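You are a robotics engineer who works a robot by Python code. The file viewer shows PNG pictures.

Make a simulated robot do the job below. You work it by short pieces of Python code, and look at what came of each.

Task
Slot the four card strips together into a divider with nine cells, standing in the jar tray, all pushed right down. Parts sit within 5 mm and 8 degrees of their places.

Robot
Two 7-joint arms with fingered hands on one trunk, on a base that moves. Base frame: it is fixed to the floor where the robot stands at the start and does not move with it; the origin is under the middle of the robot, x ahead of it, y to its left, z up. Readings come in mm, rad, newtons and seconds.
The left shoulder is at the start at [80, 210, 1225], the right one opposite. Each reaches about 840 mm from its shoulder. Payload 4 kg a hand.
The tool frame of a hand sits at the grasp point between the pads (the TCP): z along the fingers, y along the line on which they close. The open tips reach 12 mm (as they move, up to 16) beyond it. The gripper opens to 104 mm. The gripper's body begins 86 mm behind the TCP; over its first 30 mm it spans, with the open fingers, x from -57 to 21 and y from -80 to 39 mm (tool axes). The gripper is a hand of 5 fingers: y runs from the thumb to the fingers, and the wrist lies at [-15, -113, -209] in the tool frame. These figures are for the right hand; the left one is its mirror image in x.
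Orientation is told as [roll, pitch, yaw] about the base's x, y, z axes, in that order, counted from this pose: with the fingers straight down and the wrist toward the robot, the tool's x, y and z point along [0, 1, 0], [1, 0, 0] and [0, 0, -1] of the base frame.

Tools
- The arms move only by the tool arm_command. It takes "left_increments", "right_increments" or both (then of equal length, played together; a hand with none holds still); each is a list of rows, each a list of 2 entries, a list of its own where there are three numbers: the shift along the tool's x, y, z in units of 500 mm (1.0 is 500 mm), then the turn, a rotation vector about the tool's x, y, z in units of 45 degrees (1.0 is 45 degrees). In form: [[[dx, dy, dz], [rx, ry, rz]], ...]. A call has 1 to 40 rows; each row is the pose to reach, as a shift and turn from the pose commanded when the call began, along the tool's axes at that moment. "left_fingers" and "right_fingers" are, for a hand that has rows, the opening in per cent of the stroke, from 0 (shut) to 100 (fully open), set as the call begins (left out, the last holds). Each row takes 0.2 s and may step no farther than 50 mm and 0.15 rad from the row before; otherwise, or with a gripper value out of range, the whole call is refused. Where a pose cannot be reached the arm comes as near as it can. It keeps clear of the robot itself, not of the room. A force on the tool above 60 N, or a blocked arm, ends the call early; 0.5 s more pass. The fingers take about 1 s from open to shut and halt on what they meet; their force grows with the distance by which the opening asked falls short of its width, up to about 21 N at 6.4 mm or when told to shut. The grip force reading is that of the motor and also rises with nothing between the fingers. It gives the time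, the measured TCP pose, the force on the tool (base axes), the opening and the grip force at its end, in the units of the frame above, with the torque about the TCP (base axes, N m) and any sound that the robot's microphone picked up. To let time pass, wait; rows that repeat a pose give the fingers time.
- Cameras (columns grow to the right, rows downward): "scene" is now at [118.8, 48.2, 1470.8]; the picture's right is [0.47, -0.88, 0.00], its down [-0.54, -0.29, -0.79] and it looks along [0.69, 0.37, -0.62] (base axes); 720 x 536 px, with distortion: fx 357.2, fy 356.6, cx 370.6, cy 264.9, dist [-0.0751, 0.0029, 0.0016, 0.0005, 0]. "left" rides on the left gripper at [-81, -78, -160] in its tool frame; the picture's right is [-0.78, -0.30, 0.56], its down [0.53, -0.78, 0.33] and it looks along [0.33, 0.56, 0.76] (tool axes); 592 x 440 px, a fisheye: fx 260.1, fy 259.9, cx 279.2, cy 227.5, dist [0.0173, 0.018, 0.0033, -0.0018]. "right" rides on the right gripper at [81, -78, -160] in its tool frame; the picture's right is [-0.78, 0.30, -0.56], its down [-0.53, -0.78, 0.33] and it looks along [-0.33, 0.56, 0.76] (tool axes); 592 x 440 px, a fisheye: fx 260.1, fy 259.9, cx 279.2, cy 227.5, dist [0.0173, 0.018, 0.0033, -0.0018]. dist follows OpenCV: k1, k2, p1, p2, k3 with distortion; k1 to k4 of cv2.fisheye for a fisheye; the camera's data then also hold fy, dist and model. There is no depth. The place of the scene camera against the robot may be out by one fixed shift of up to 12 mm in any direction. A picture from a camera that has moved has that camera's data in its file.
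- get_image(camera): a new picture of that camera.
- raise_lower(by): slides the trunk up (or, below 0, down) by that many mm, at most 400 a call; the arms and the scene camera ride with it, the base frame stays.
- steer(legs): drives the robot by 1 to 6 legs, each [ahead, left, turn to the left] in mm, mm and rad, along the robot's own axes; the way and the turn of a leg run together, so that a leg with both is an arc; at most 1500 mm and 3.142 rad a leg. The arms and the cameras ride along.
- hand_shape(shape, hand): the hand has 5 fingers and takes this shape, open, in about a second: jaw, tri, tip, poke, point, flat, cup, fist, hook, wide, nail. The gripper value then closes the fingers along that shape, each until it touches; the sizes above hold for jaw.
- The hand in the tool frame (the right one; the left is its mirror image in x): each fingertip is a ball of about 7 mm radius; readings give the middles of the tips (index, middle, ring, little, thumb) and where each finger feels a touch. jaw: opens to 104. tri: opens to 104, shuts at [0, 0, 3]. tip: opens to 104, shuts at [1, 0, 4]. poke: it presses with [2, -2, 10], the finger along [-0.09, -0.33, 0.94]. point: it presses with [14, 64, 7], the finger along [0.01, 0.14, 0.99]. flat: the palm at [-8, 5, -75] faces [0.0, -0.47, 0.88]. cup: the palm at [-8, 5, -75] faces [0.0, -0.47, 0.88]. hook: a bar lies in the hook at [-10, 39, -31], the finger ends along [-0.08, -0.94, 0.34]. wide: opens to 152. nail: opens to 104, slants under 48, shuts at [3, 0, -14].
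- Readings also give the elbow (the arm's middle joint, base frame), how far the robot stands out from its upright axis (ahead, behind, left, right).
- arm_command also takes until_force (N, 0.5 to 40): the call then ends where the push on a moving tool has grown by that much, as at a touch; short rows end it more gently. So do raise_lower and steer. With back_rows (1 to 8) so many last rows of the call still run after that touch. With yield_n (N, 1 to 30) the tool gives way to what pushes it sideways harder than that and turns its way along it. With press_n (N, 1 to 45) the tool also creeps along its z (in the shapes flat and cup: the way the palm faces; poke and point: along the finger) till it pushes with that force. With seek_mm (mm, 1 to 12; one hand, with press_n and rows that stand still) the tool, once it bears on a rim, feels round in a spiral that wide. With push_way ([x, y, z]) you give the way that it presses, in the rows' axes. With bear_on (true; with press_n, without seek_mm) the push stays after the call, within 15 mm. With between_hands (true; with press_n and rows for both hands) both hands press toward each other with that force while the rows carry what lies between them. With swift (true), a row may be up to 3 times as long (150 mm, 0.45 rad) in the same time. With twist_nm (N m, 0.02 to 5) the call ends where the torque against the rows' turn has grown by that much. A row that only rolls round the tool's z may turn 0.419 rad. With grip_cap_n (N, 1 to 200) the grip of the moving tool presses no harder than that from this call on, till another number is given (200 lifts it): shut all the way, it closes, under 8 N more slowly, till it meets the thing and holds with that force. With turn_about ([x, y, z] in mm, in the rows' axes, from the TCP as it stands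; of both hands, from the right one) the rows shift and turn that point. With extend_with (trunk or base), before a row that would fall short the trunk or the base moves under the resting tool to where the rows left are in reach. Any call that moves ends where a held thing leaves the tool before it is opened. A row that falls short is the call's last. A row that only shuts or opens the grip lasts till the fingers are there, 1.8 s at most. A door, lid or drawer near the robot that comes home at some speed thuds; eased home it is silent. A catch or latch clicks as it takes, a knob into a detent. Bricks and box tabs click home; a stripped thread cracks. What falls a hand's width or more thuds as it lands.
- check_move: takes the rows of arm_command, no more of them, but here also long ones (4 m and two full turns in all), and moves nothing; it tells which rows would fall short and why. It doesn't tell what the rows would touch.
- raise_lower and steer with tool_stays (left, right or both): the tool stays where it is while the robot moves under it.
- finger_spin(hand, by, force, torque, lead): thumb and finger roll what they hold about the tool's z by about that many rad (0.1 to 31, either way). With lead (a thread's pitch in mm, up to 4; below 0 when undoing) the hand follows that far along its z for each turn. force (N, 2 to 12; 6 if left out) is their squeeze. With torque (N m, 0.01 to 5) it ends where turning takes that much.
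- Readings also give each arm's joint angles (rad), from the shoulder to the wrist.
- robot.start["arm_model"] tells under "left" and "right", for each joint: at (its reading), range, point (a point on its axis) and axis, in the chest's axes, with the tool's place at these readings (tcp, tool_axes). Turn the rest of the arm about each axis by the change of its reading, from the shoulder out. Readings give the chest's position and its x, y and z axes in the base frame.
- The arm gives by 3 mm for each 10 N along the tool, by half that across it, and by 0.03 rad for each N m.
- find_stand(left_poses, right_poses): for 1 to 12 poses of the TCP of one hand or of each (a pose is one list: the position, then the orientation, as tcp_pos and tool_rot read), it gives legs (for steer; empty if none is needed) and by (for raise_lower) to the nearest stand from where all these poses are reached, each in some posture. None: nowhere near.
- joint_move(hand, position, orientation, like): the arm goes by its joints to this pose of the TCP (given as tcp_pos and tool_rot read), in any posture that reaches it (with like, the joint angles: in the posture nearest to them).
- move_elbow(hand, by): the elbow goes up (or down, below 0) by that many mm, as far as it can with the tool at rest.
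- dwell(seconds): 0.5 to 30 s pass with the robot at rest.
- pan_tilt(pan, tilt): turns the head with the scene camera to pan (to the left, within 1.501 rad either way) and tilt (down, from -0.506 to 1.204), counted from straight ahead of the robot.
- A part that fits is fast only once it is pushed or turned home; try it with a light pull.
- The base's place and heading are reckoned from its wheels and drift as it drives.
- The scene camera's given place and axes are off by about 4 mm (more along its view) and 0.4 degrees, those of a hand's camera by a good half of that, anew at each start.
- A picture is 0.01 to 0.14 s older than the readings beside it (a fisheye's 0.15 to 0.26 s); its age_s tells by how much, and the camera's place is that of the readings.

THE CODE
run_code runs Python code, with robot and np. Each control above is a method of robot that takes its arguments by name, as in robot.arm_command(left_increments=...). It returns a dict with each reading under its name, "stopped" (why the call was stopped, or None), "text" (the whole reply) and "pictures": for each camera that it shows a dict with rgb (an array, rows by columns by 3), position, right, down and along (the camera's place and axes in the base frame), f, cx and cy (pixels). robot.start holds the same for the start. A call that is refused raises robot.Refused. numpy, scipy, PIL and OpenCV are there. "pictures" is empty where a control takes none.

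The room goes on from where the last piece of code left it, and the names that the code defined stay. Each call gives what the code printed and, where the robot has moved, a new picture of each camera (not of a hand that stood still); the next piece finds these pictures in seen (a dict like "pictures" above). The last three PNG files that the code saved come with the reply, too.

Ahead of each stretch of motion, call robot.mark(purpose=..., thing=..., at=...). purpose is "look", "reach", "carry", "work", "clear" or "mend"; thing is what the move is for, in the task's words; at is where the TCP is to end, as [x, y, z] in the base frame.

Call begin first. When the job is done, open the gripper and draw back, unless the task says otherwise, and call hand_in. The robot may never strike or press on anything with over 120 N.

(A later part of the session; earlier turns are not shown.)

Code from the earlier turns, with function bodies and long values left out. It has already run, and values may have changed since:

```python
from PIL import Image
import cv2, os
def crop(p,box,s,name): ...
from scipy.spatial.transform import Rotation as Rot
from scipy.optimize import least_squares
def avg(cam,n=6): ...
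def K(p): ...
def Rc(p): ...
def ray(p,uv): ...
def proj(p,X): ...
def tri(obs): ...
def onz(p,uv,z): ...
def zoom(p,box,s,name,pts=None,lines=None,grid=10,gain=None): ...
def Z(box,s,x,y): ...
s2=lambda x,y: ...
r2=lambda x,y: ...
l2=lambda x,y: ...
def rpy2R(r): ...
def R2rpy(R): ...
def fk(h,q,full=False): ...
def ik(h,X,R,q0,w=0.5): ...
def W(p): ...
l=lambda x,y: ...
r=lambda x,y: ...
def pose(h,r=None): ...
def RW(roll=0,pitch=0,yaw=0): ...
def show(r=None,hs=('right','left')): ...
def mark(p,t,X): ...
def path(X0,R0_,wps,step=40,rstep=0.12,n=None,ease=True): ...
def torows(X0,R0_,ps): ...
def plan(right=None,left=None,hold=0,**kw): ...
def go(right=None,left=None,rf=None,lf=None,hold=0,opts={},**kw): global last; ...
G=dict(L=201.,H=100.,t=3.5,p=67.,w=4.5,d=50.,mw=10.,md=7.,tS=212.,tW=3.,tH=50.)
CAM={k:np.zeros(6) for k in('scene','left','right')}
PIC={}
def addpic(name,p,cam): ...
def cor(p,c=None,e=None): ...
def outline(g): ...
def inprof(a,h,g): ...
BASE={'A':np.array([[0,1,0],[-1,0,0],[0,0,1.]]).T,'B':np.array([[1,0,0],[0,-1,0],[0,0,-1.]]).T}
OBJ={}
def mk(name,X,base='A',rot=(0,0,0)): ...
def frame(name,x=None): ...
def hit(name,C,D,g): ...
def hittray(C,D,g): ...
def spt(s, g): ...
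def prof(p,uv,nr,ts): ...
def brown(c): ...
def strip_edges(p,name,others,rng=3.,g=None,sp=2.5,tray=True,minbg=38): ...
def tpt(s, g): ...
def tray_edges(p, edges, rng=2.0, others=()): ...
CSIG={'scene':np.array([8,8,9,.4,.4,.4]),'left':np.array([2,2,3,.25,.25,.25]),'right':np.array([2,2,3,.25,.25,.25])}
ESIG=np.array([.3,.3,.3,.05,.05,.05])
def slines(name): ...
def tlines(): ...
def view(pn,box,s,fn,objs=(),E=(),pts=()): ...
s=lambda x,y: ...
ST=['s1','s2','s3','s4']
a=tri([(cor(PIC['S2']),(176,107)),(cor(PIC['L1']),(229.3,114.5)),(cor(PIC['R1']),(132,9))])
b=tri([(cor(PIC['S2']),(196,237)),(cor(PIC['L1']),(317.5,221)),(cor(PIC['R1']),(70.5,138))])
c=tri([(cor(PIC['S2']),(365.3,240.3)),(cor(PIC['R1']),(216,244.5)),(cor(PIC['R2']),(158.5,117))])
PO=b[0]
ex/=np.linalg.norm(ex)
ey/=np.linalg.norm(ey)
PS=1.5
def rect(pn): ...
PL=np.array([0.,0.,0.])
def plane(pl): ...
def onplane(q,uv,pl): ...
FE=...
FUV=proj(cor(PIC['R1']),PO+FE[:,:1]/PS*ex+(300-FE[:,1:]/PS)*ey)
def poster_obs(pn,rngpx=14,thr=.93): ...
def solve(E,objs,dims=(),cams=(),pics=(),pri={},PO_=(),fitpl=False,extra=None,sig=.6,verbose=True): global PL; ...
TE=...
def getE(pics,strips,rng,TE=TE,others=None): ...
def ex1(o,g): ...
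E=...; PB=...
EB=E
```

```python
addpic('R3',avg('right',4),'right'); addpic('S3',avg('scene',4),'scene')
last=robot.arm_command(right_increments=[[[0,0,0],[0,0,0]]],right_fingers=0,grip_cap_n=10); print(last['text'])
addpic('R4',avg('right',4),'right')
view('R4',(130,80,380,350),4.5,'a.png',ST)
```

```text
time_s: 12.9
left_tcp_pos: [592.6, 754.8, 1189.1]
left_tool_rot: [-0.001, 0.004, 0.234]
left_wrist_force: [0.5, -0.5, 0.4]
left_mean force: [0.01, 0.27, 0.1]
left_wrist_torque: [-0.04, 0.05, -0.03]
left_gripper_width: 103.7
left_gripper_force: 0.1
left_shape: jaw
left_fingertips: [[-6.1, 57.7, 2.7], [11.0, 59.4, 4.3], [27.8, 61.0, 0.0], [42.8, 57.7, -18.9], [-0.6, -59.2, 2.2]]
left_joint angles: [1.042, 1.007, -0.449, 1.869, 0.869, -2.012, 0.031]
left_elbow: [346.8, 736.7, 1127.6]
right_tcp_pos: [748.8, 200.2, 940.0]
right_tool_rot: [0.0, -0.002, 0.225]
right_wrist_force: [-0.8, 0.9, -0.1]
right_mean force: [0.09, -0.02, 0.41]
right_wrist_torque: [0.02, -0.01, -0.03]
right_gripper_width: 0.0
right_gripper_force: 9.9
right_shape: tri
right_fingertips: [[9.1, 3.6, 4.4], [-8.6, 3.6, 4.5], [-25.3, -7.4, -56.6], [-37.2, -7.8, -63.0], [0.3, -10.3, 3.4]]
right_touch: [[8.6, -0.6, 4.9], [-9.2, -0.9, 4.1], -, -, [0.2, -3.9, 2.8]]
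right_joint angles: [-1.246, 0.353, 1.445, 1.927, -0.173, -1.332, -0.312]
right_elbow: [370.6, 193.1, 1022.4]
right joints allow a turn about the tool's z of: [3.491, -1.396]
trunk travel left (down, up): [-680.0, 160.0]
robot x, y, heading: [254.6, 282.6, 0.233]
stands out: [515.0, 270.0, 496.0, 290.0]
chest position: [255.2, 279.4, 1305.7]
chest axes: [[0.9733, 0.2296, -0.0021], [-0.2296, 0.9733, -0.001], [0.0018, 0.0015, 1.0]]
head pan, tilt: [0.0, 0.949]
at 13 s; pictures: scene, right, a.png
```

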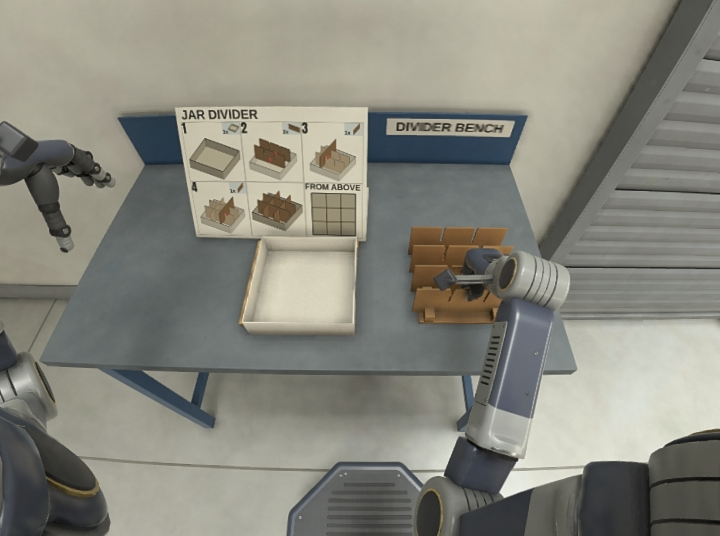

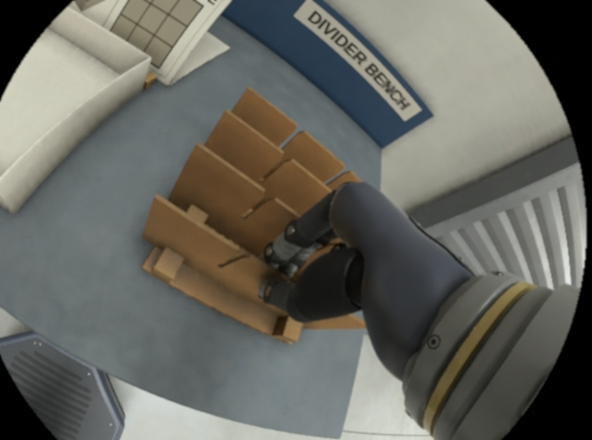

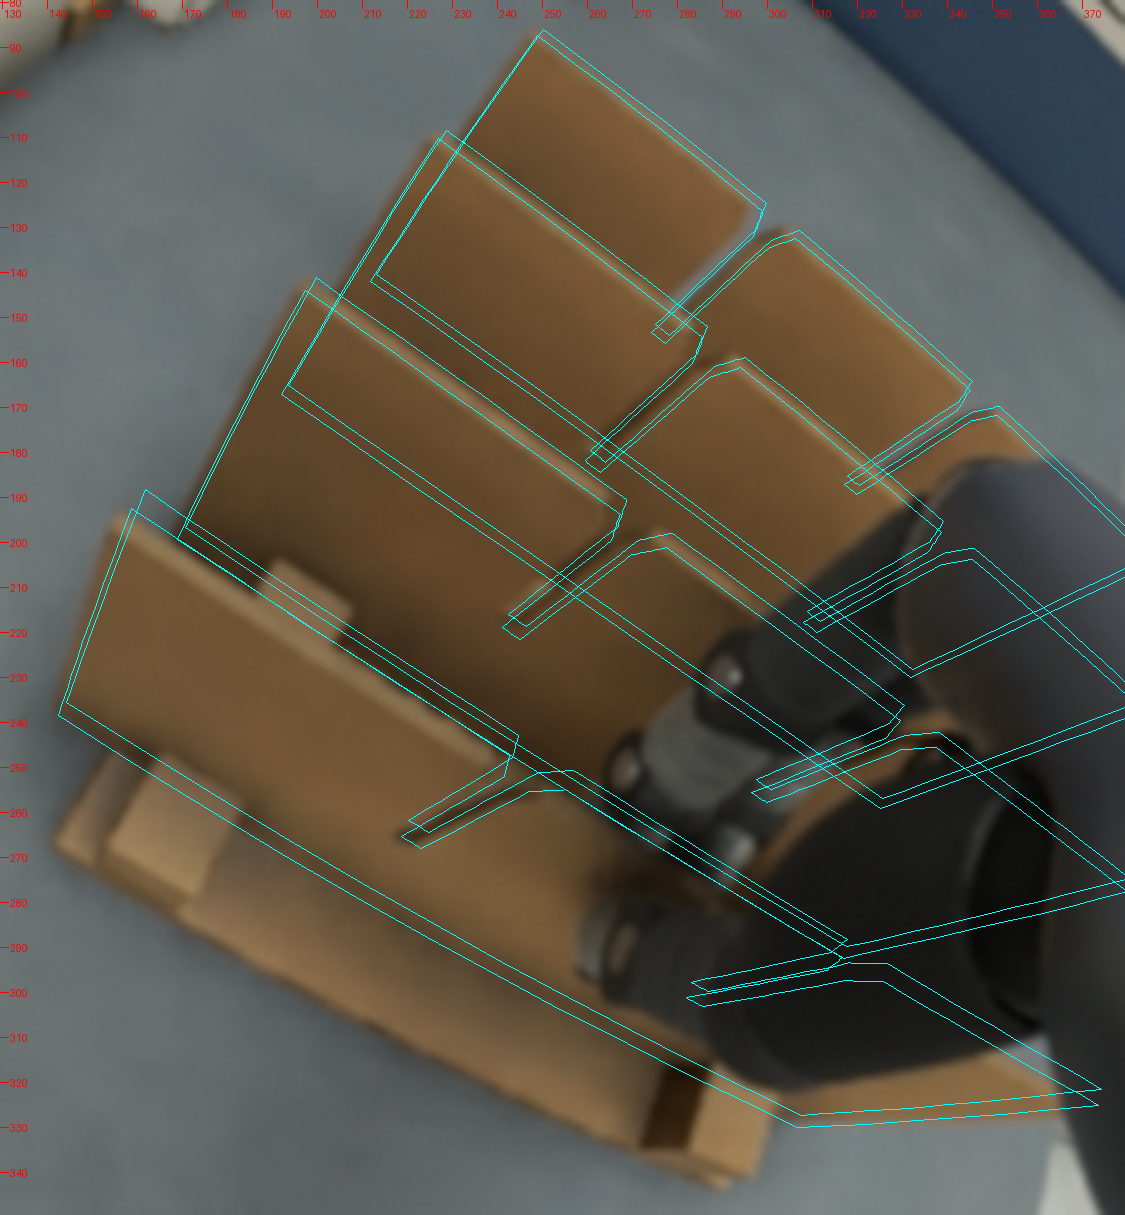

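```python
ESIG=np.array([1.2,1.2,1.2,.1,.1,.1])
mark('carry','first card strip',(867,350,1003))
go(right=[((774.6,22.6,985),RW(0,0,-.4)),((776,70,1015),None),((790,235,1020),None),((867,350,1003),RW(0,0,-.3))],step=40)
print(last['right_fingertips'],last['right_touch'])
addpic('R5',avg('right',4),'right'); addpic('S5',avg('scene',4),'scene'); addpic('L5',avg('left',4),'left')
```

```text
right [ 866.07  348.82 1003.9 ] [-0.11 -0.06 -0.41] F [-0.6  -0.37  0.5 ] T [ 0.01 -0.02  0.  ] w 0.0 g 9.8
t 16.2 stopped None {'right_touch': [[8.3, -3.0, 4.1], [-10.0, -0.9, 4.3], None, None, [-0.4, -4.8, 3.2]]}
[[9.4, 1.9, 3.5], [-8.6, 3.1, 4.3], [-25.4, -4.7, -65.3], [-36.8, -4.7, -70.1], [0.3, -10.3, 3.4]] [[8.3, -3.0, 4.1], [-10.0, -0.9, 4.3], None, None, [-0.4, -4.8, 3.2]]
at 16 s; pictures: scene, right
```

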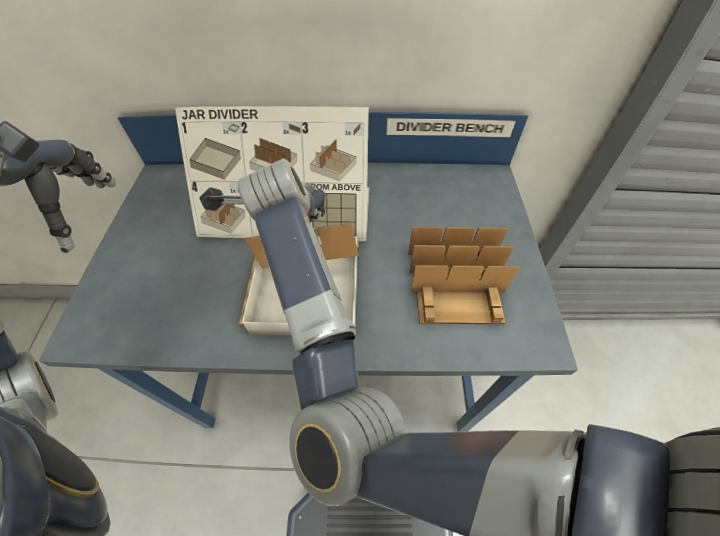

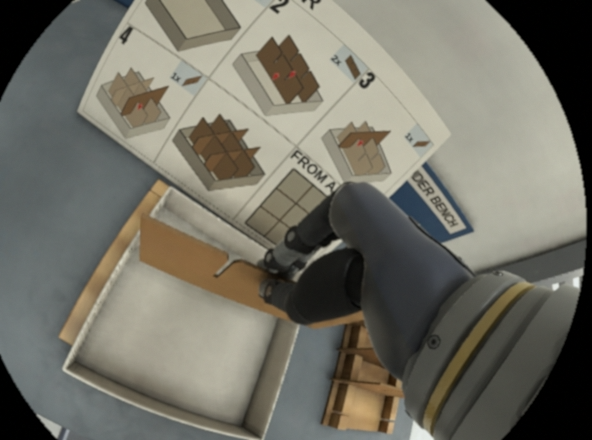

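```python
OBJ['s1']['x']=np.array([862.5,347,1020,0,0,-4.])
view('R5',(50,170,370,440),3.8,'a.png',['s1','tray'])
view('S5',(230,200,380,345),7,'b.png',['s1','tray'])
view('L5',(370,60,592,290),5,'c.png',['s1','tray'])
```

```text
at 16 s; pictures: a.png, b.png, c.png
```

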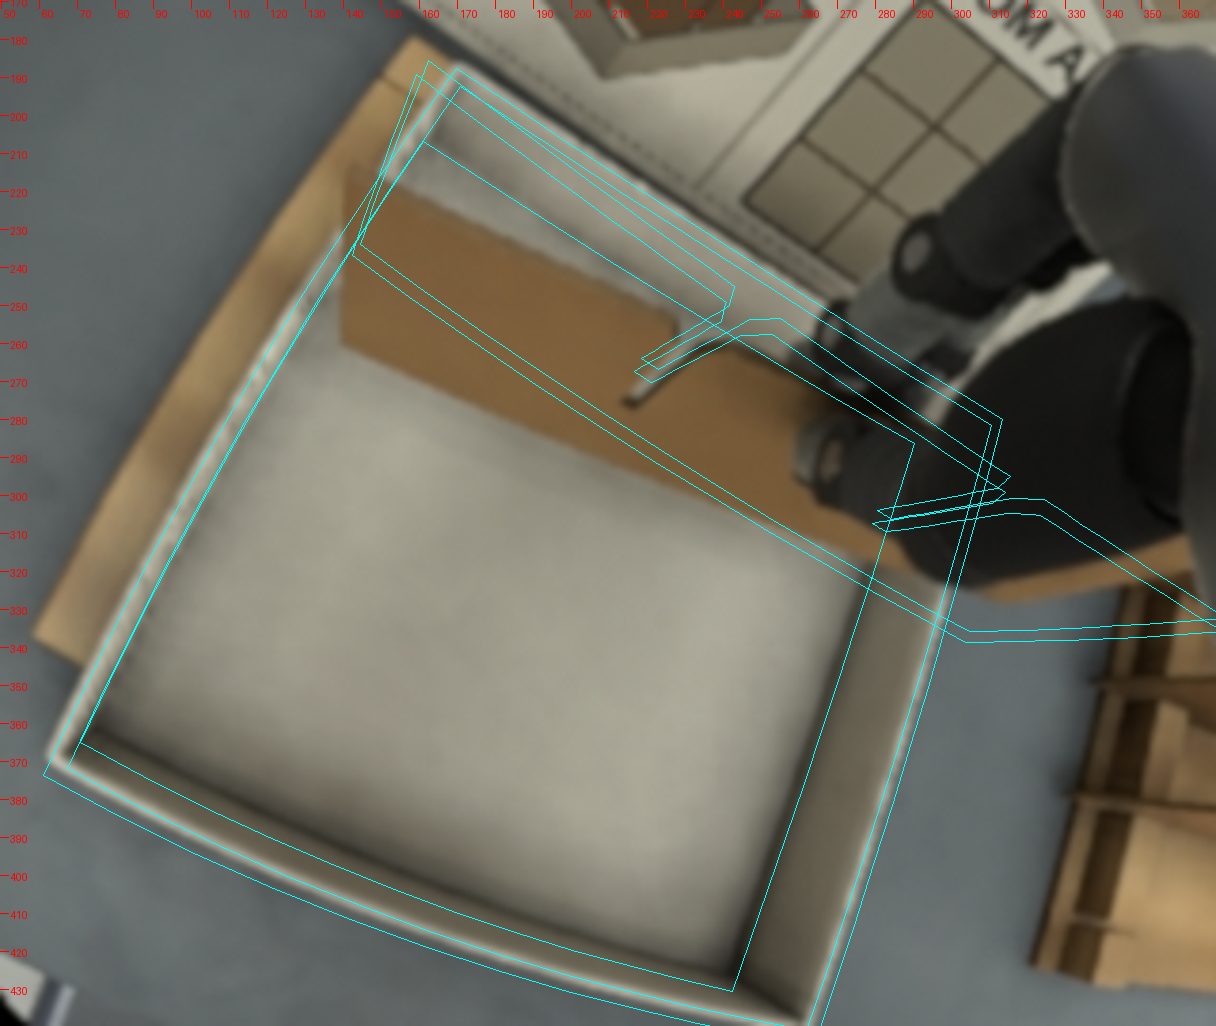

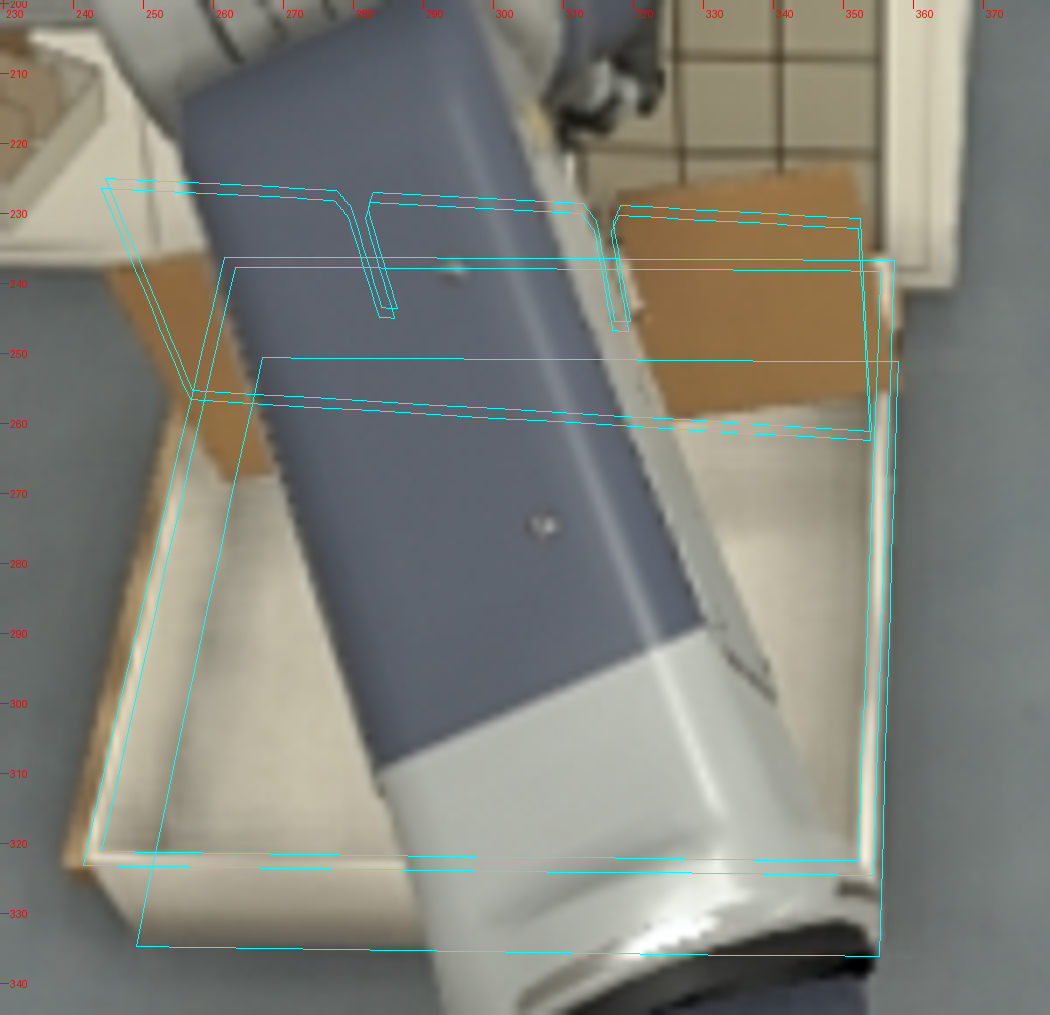

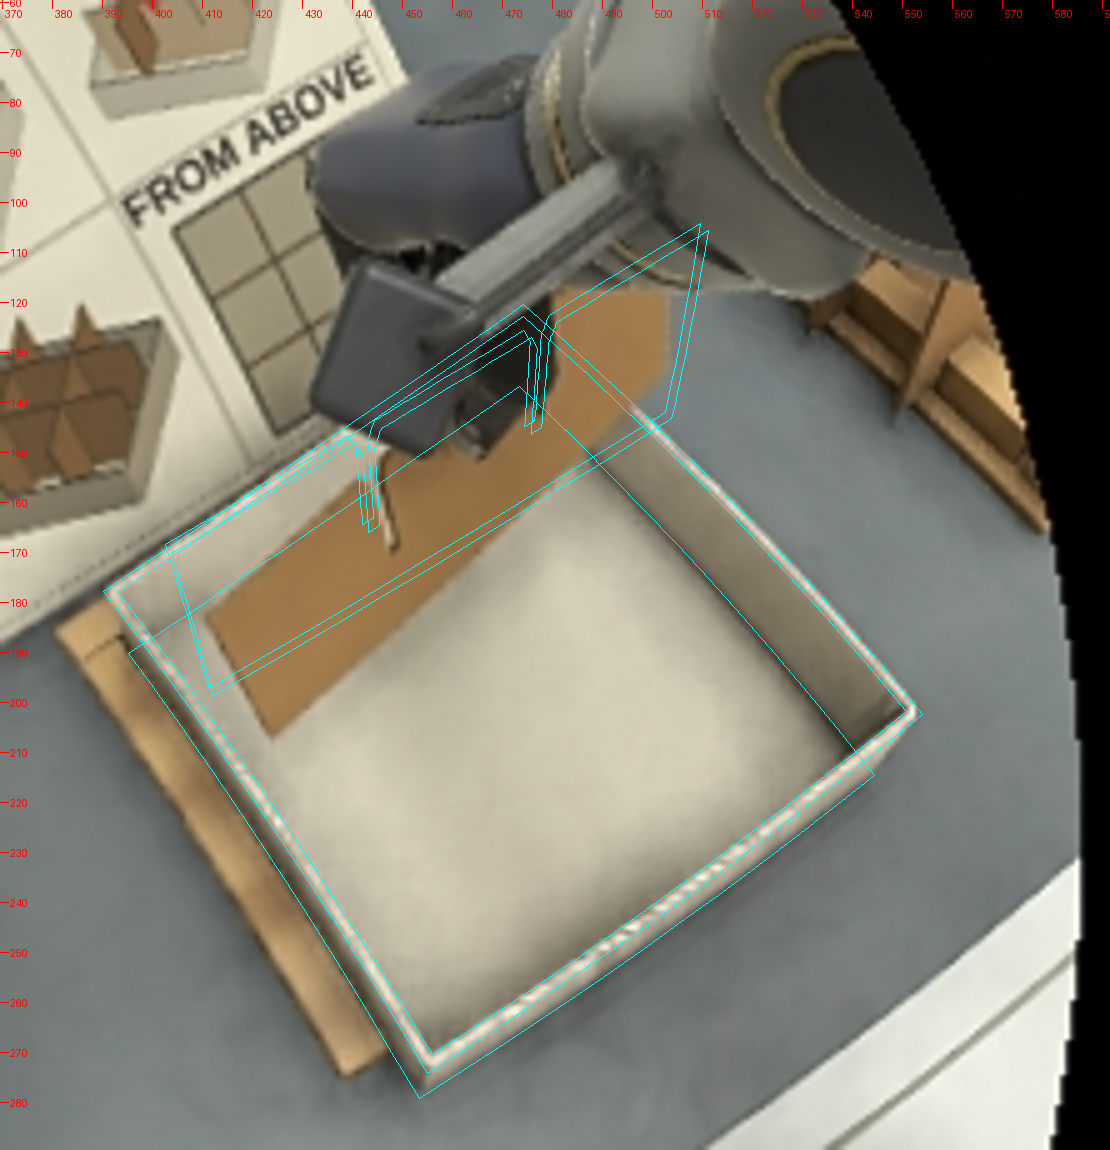

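```python
def corners_fit(name,obs):
    # obs: (pic,(a,h) in units of L/2,H ,uv)
    def f(x):
        X,R=frame(name,x); return np.concatenate([proj(cor(PIC[pn]),X+R@np.array([a*G['L']/2,0,h*G['H']]))-uv for pn,(a,h),uv in obs])
    s=least_squares(f,OBJ[name]['x']); OBJ[name]['x']=s.x; print(s.x,np.abs(s.fun).max())
r=lambda x,y:Z((50,170),3.8,x,y); s=lambda x,y:Z((230,200),7,x,y); l=lambda x,y:Z((370,60),5,x,y)
corners_fit('s1',[('R5',(1,0),r(346,168)),('R5',(1,-1),r(342,345)),('S5',(1,0),s(102,266)),('S5',(1,-1),s(222,484)),('S5',(-1,0),s(852,162)),('L5',(1,0),l(205,620)),('L5',(1,-1),l(273,740)),('L5',(-1,-1),l(668,375))])
TE['R5']=[(2,0,1),(2,1,-1),(3,0,1,(-.9,.2)),(3,1,-1,(-.9,.2)),(1,0,1,(0,.92)),(1,1,-1,(0.1,.92)),(0,0,1,(0.2,.92)),(0,1,-1,(.2,.92))]
TE['L5']=[(3,0,1,(-.92,.3)),(3,1,-1,(-.92,.3)),(2,1,-1),(1,0,1),(2,2,1)]
TE['S5']=[(3,0,1,(-.8,.4)),(3,1,-1,(-.8,.4)),(1,0,1,(-.3,.9)),(2,1,-1,(-.9,-.3))]
PIC['R5']['excl']=[[(130,200),(152,200),(150,232),(130,232)],[(330,310),(400,310),(400,340),(330,340)]]
EB0=[e for e in EB]; PB0=list(PB)
OBJ['s1r']=dict(x=np.array([774.43,20.89,955.87,0,-.27,-.44]),B=BASE['A'])
EB0=[(a,'s1r' if b=='s1' else b,c) for a,b,c in EB0]
STr=['s1r','s2','s3','s4']
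def ex1(o,g):
    return np.array([(o(k)[2]-o('s1r')[2])/.1 for k in STr[1:]]+[(o(k)[5]-o('s1r')[5])/.3 for k in STr[1:]]+[(o(k)[1]-o('s1r')[1])/1.5 for k in STr[1:]])
G['t']=3.0; G['p']=69; G['d']=48
for it in range(3):
    PB=PB0+[(pn,poster_obs(pn)) for pn in('S5','L5','R5','R3')]
    E=EB0+getE(['S5','L5','R5'],['s1'],[4,2,1.5][it])+getE(['R3'],STr,[3,2,1.5][it])+getE(['S5'],STr[1:],1.5,{})
    pri={k:(np.r_[OBJ[k]['x'][:3],0,0,0],[10,10,10,.05,1,2]) for k in STr}; pri['tray']=(np.r_[OBJ['tray']['x'][:3],0,0,0],[10,10,10,.03,.03,2])
    solve(E,STr+['tray','s1'],('L','H','tS','tW','tH','p'),['scene','left','right'],['S1','S2','L1','R1','R2','R3','S5','L5','R5'],pri,PB,True,ex1,verbose=2*(it==2))
EB=E
view('R5',(50,170,370,440),3.8,'a.png',['s1','tray'],E)
view('L5',(370,60,592,290),5,'c.png',['s1','tray'],E)
```

```text
[ 861.75  350.1  1015.53   -6.74    2.73    4.07] 1.1751100497997982
s1r [774.58  20.83 954.04   0.01  -0.01  -0.44] +- [1.77 1.76 1.96 0.05 0.23 0.15]
s2 [824.38  20.47 954.02   0.    -0.29  -0.5 ] +- [1.8  1.77 1.96 0.05 0.25 0.17]
s3 [874.32  20.23 954.04  -0.    -0.31  -0.43] +- [1.85 1.79 1.96 0.05 0.39 0.19]
s4 [924.15  19.86 954.06   0.01  -0.09  -0.3 ] +- [1.89 1.81 1.96 0.05 0.36 0.16]
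tray [831.18 349.13 904.42  -0.     0.    -0.32] +- [1.69 1.5  2.   0.03 0.03 0.13]
s1 [ 862.07  349.03 1012.88   -6.37    1.67    4.8 ] +- [1.69 1.5  1.91 0.14 0.18 0.14]
scene [ 0.77  4.7   1.86  0.05  0.19 -0.07] +- [1.91 1.88 2.26 0.11 0.11 0.12]
left [-0.05 -0.36  0.57 -0.19  0.08 -0.05] +- [1.55 1.5  1.89 0.12 0.1  0.12]
right [ 0.02 -0.01 -0.95 -0.02  0.08 -0.1 ] +- [1.48 1.46 1.85 0.1  0.09 0.11]
S1 [ 0.03 -0.14  0.17 -0.01  0.   -0.03] +- [0.97 0.99 0.94 0.08 0.08 0.08]
S2 [ 0.01  0.15 -0.31  0.    0.01  0.01] +- [0.89 0.93 0.81 0.07 0.07 0.06]
L1 [-0.01  0.08 -0.18 -0.    0.01 -0.  ] +- [0.89 0.89 0.86 0.08 0.08 0.07]
R1 [-0.13 -0.17  0.08  0.09  0.02  0.08] +- [0.69 0.75 0.78 0.06 0.06 0.05]
R2 [-1.07 -0.25  0.76  0.02 -0.01  0.05] +- [0.72 0.74 0.68 0.07 0.07 0.06]
R3 [ 1.38  0.1  -0.98  0.04  0.03  0.07] +- [0.72 0.78 0.74 0.08 0.08 0.06]
S5 [-0.03  0.1   0.18  0.01  0.    0.01] +- [0.89 0.92 0.78 0.07 0.07 0.06]
L5 [-0.01 -0.21  0.27 -0.03  0.   -0.  ] +- [0.88 0.89 0.86 0.08 0.08 0.07]
R5 [-0.18  0.31 -0.01 -0.15 -0.03 -0.21] +- [0.79 0.77 0.68 0.06 0.07 0.06]
{'L': (205.79, 0.62), 'H': (95.23, 0.61), 'tS': (216.57, 0.64), 'tW': (3.69, 0.09), 'tH': (53.55, 0.4), 'p': (69.8, 0.35)}
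S1/s1r:83,-0.02,0.05; S1/s2:36,-0.01,0.04; S1/s3:31,-0.00,0.05; S1/s4:110,0.01,0.08; S2/s1r:35,-0.02,0.04; S2/s2:30,-0.01,0.07; S2/s3:24,0.02,0.06; S2/s4:89,0.01,0.06; S2/tray:289,-0.00,0.21; L1/s2:4,-0.54,0.54; L1/s3:4,-0.77,0.77; L1/s4:44,-0.15,0.52; L1/tray:269,0.02,0.16; R1/s1r:34,-0.10,0.20; R1/s2:53,0.05,0.10; R1/s3:20,-0.05,0.11; R1/s4:57,-0.02,0.18; R1/tray:230,0.00,0.16; R2/s1r:51,-0.02,0.08; R2/s2:54,0.04,0.13; R2/s3:50,0.01,0.06; R2/s4:72,-0.01,0.07; R2/tray:84,0.01,0.11; S5/s1:131,0.11,0.17; S5/tray:106,-0.06,0.18; L5/s1:166,-0.02,0.06; L5/tray:199,-0.05,0.18; R5/s1:166,0.04,0.11; R5/tray:202,0.03,0.22; R3/s1r:52,0.01,0.07; R3/s2:33,-0.04,0.06; R3/s3:22,-0.02,0.05; R3/s4:96,0.01,0.10; S5/s2:80,-0.06,0.09; S5/s3:57,-0.04,0.06; S5/s4:136,0.00,0.06;
poster [('S2', 35, 0.08), ('L1', 36, 0.06), ('R2', 11, 0.05), ('S5', 25, 0.07), ('L5', 33, 0.07), ('R5', 23, 0.07), ('R3', 3, 0.04)]
at 16 s; pictures: a.png, c.png
```

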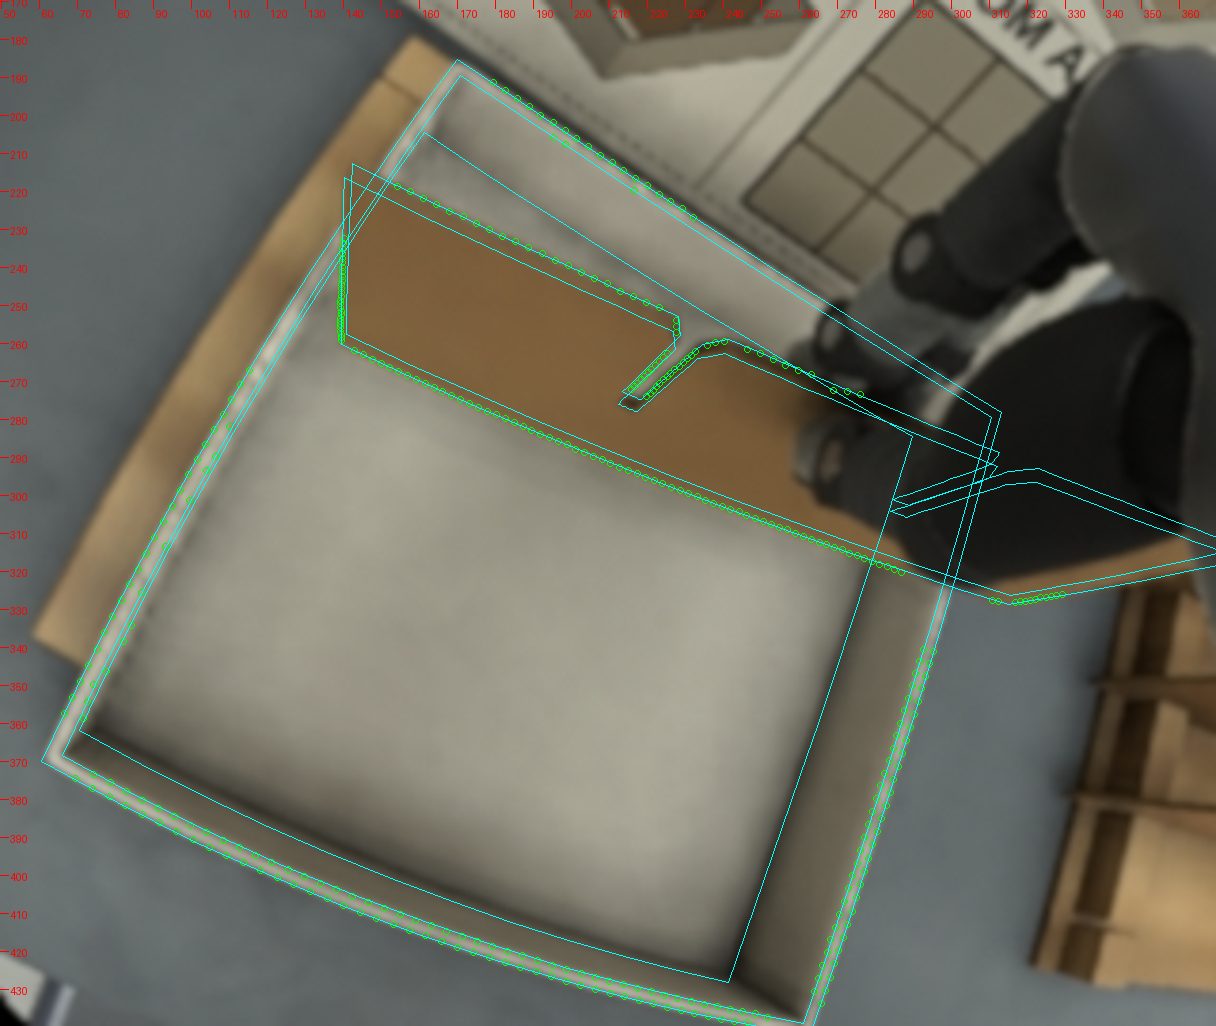

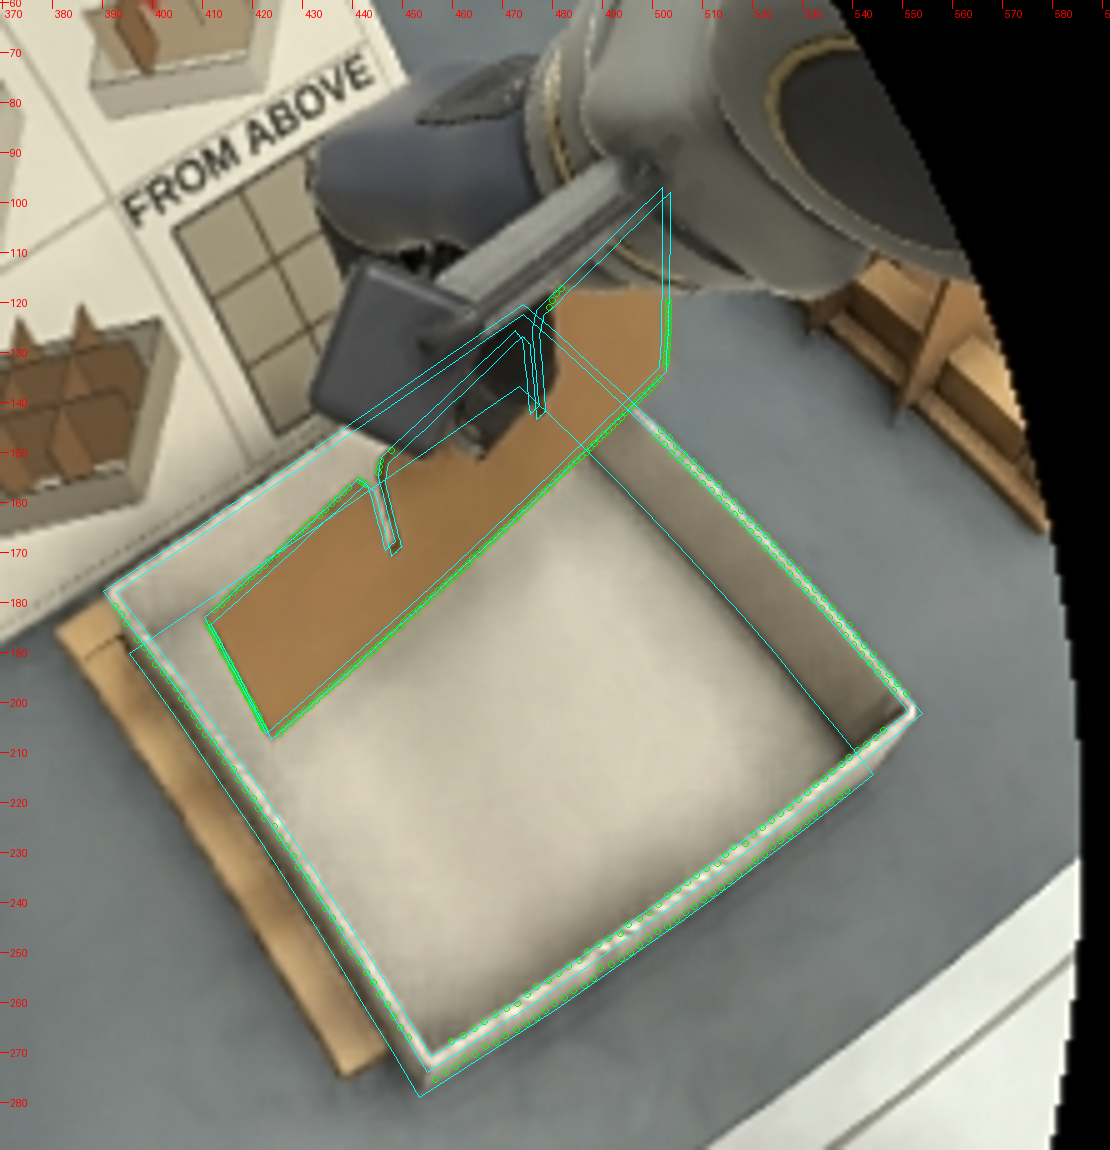

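```python
def hand_for(h,name,x):
    Xo,Ro=frame(name); Xd,Rd=frame(name,np.array(x,float)); Xh,Rh=pose(h); D=Rd@Ro.T
    return Xd+D@(Xh-Xo),D@Rh
def inhand(h,name):
    Xo,Ro=frame(name); Xh,Rh=pose(h); return Rh.T@(Xo-Xh),Rh.T@Ro
def carry_model(h,name,ih):
    Xh,Rh=pose(h); OBJ[name]['x']=np.r_[Xh+Rh@ih[0],np.degrees(Rot.from_matrix(Rh@ih[1]@OBJ[name]['B'].T).as_rotvec())]
NP=[5]
def snap(n=3,cams=('scene','left','right')):
    NP[0]+=1; out=[]
    for c in cams: nm=c[0].upper()+str(NP[0]); addpic(nm,avg(c,n),c); out.append(nm)
    return out
def auto_te(pn):
    q=cor(PIC[pn]); return TE[{'S':'S5','L':'L5','R':'R5'}[pn[0]]]
def track(pns,objs,fixed=(),rngs=(4,2,1.5),te=None,pri={},verbose=2,fit_tray=False):
    for it,rg in enumerate(rngs):
        PB=[(pn,o) for pn in pns for o in [poster_obs(pn)] if o is not None]
        E=[]; allo=list(objs)+list(fixed)
        for pn in pns:
            for s_ in allo:
                e=strip_edges(PIC[pn],s_,[o for o in allo if o!=s_],rg)
                if e is not None and len(e)>2: E.append((pn,s_,e))
            t_=(te or {}).get(pn[0],auto_te(pn))
            e=tray_edges(PIC[pn],t_,min(rg,2),allo) if t_ else None
            if e is not None: E.append((pn,'tray',e))
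        pr=dict(pri)
        if fit_tray: pr['tray']=(OBJ['tray']['x'].copy(),[3,3,.01,.01,.01,1])
        solve(E,list(objs)+(['tray'] if fit_tray else []),(),(),pns,pr,PB,verbose=verbose*(it==len(rngs)-1))
    return E
ih=inhand('right','s1'); print(ih)
tg=hand_for('right','s1',(866.2,348.9,1005,0,0,-.32)); print(tg[0],np.degrees(R2rpy(tg[1])))
mark('carry','first card strip',hand_for('right','s1',(866.2,348.9,949.7,0,0,-.32))[0])
go(right=[tg],rstep=.05)
carry_model('right','s1',ih); pns=snap()
E=track(pns,['s1'],['s2','s3','s4']); print(inhand('right','s1'),last['right_touch'])
view(pns[2],(50,150,370,440),3.8,'a.png',['s1','tray'],E)
view(pns[1],(370,60,592,290),5,'c.png',['s1','tray'],E)
```

```text
(array([ 0.17, -3.99, -8.98]), array([[ 0.99, -0.09,  0.11],
       [-0.09, -1.  ,  0.02],
       [ 0.11, -0.03, -0.99]]))
[870.47 349.31 996.16] [ 6.33 -1.41 -5.62]
right [870.36 350.88 996.2 ] [ 6.42 -1.09 -5.68] F [-0.87 -0.21 -0.2 ] T [-0.04 -0.    0.01] w 0.0 g 10.4
t 17.6 stopped None {'right_touch': [[7.7, -3.3, 5.0], [-9.5, -1.4, 4.6], None, None, [-0.2, -5.2, 3.0]]}
s1 [ 866.71  350.16 1004.2     0.13   -0.02   -0.03] +- [0.19 0.14 0.33 0.13 0.08 0.06]
S6 [ 0.31 -0.56  0.11 -0.03 -0.02  0.01] +- [0.59 0.69 0.26 0.05 0.04 0.02]
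L6 [ 0.4  -0.08 -0.24 -0.02 -0.02  0.01] +- [0.43 0.47 0.32 0.05 0.05 0.03]
R6 [ 0.33  2.26 -0.29  0.23  0.16 -0.26] +- [0.21 0.2  0.1  0.03 0.04 0.02]
S6/s1:139,-0.05,0.13; S6/s2:80,-0.06,0.08; S6/s3:57,-0.01,0.04; S6/s4:136,-0.04,0.08; S6/tray:106,0.00,0.15; L6/s1:181,0.02,0.07; L6/s2:4,-0.55,0.55; L6/tray:197,-0.05,0.20; R6/s1:166,0.00,0.13; R6/s2:3,0.81,0.81; R6/tray:177,-0.04,0.15;
poster [('S6', 27, 0.06), ('L6', 33, 0.08), ('R6', 26, 0.08)]
(array([-0.17, -3.41, -8.14]), array([[ 0.99, -0.1 ,  0.11],
       [-0.1 , -0.99,  0.02],
       [ 0.11, -0.03, -0.99]])) [[7.7, -3.3, 5.0], [-9.5, -1.4, 4.6], None, None, [-0.2, -5.2, 3.0]]
at 18 s; pictures: scene, right, a.png, c.png
```

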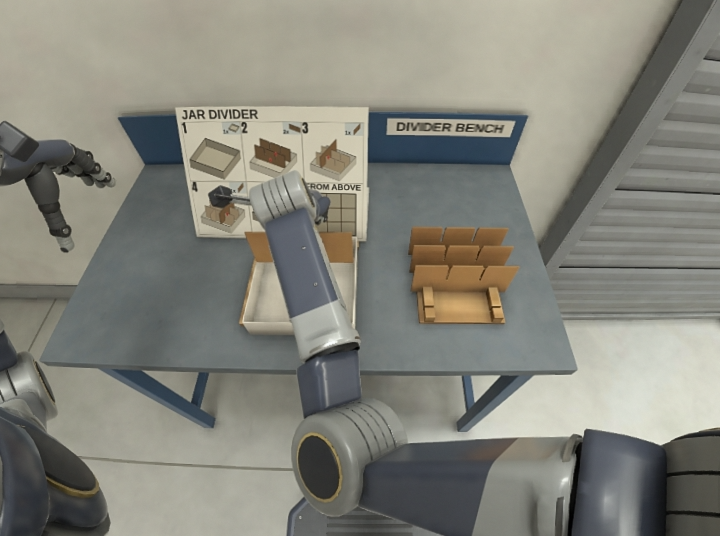

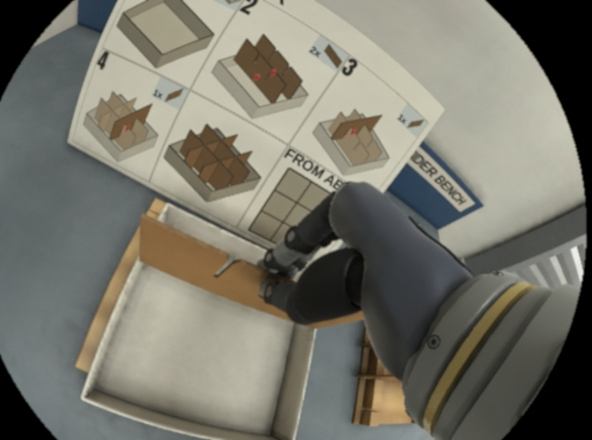

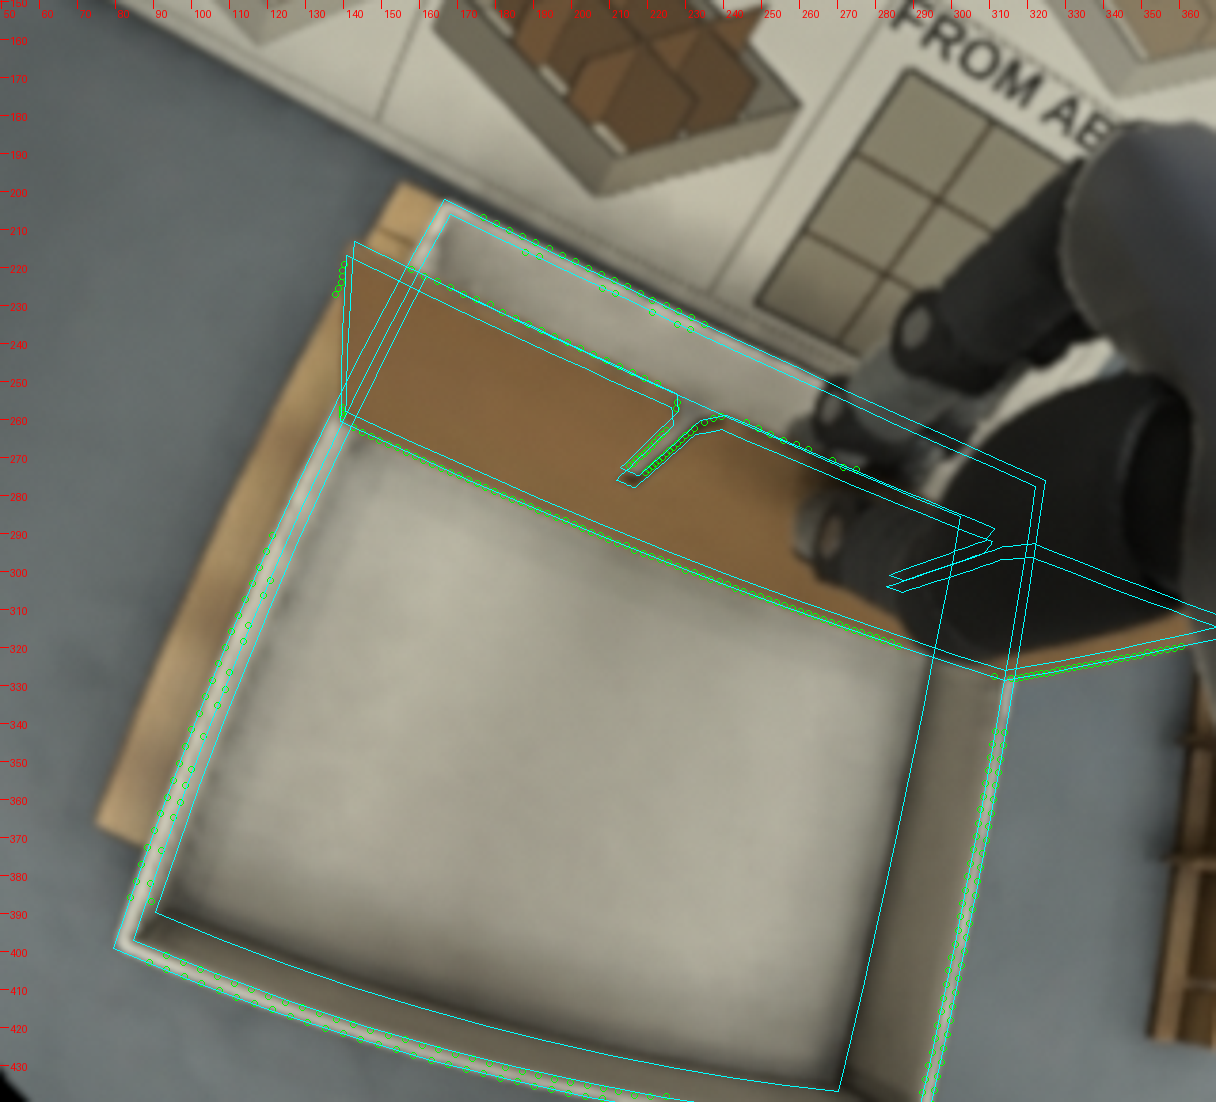

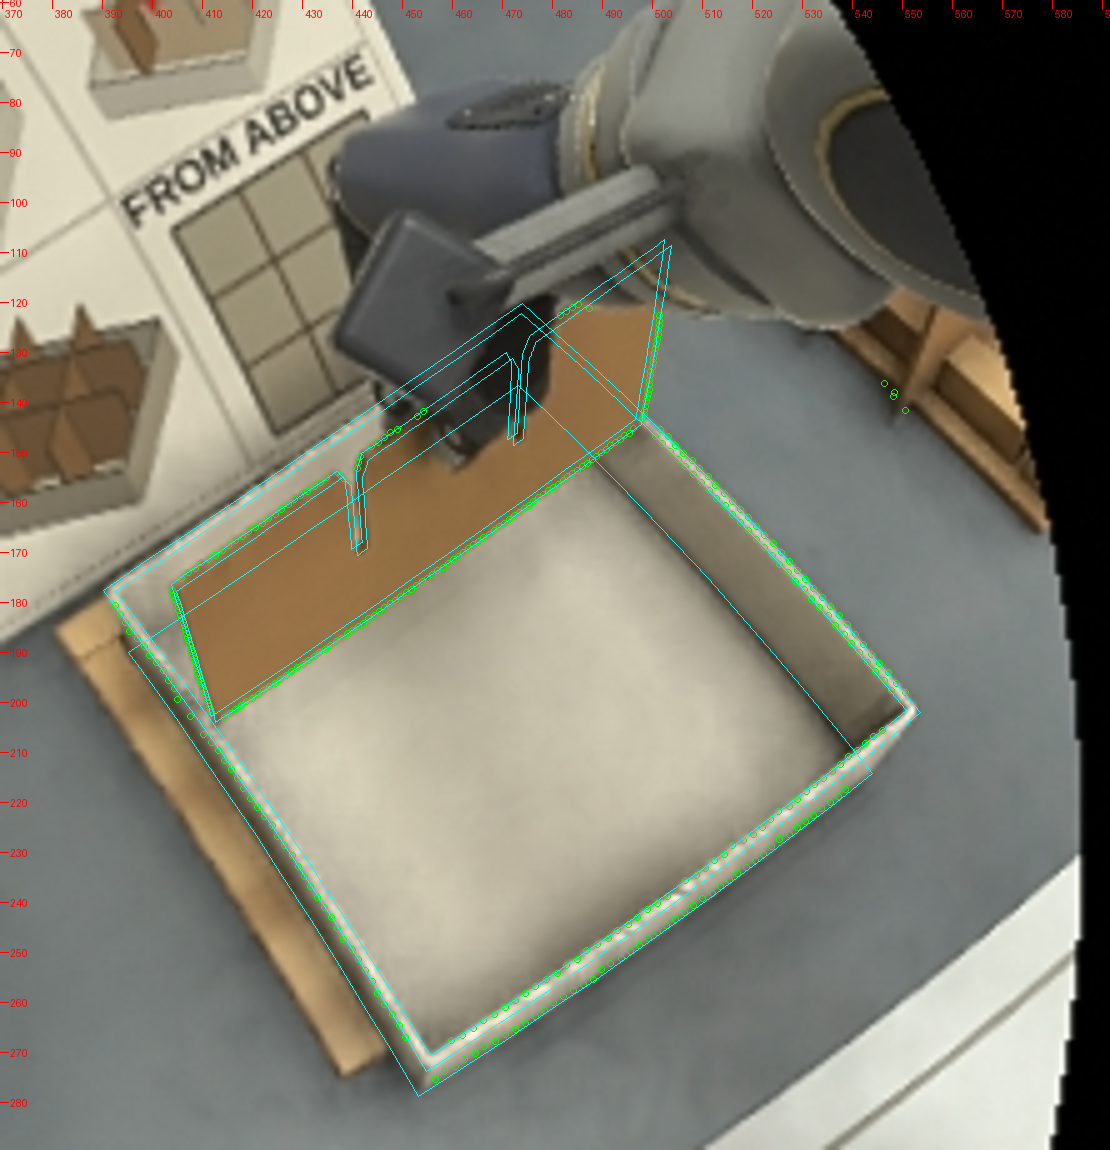

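```python
ih=inhand('right','s1')
w1=hand_for('right','s1',(866.2,348.7,1001.5,0,0,-.32)); w2=hand_for('right','s1',(866.2,348.9,952.5,0,0,-.32))
go(right=[w1,w2],step=10,opts=dict(until_force=2.5))
carry_model('right','s1',ih); pns=snap()
E=track(pns,['s1'],['s2','s3','s4']); print(inhand('right','s1'),last['right_touch'])
view(pns[2],(50,150,370,440),3.8,'a.png',['s1','tray'],E)
view(pns[1],(370,60,592,290),5,'c.png',['s1','tray'],E)
```

```text
right [871.49 348.25 944.7 ] [ 6.42 -1.09 -5.68] F [-0.54  0.33  0.3 ] T [-0.02  0.    0.  ] w 0.0 g 10.2
t 20.1 stopped None {'right_touch': [[6.9, -3.0, 4.3], [-9.9, -1.2, 4.7], None, None, [-0.2, -5.3, 2.5]]}
s1 [867.88 348.97 954.18   0.17   0.35  -0.44] +- [0.23 0.14 0.42 0.18 0.08 0.07]
S7 [-0.09 -0.56  0.02 -0.03  0.    0.02] +- [0.61 0.72 0.26 0.05 0.04 0.02]
L7 [ 0.08  0.21 -0.4  -0.02 -0.01  0.01] +- [0.49 0.5  0.33 0.05 0.05 0.03]
R7 [-0.02 -0.76 -1.01  0.    0.09  0.08] +- [0.19 0.17 0.1  0.03 0.04 0.02]
S7/s1:102,-0.02,0.24; S7/s2:80,-0.08,0.09; S7/s3:57,-0.03,0.06; S7/s4:136,-0.04,0.09; S7/tray:85,-0.01,0.16; L7/s1:128,0.03,0.08; L7/s4:15,0.01,0.04; L7/tray:193,-0.08,0.24; R7/s1:172,-0.03,0.15; R7/s2:3,-1.79,1.79; R7/tray:138,0.01,0.19;
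poster [('S7', 31, 0.07), ('L7', 35, 0.09), ('R7', 23, 0.09)]
(array([ 1.42, -3.48, -9.45]), array([[ 0.99, -0.09,  0.11],
       [-0.09, -1.  ,  0.03],
       [ 0.11, -0.04, -0.99]])) [[6.9, -3.0, 4.3], [-9.9, -1.2, 4.7], None, None, [-0.2, -5.3, 2.5]]
at 20 s; pictures: scene, right, a.png, c.png
```

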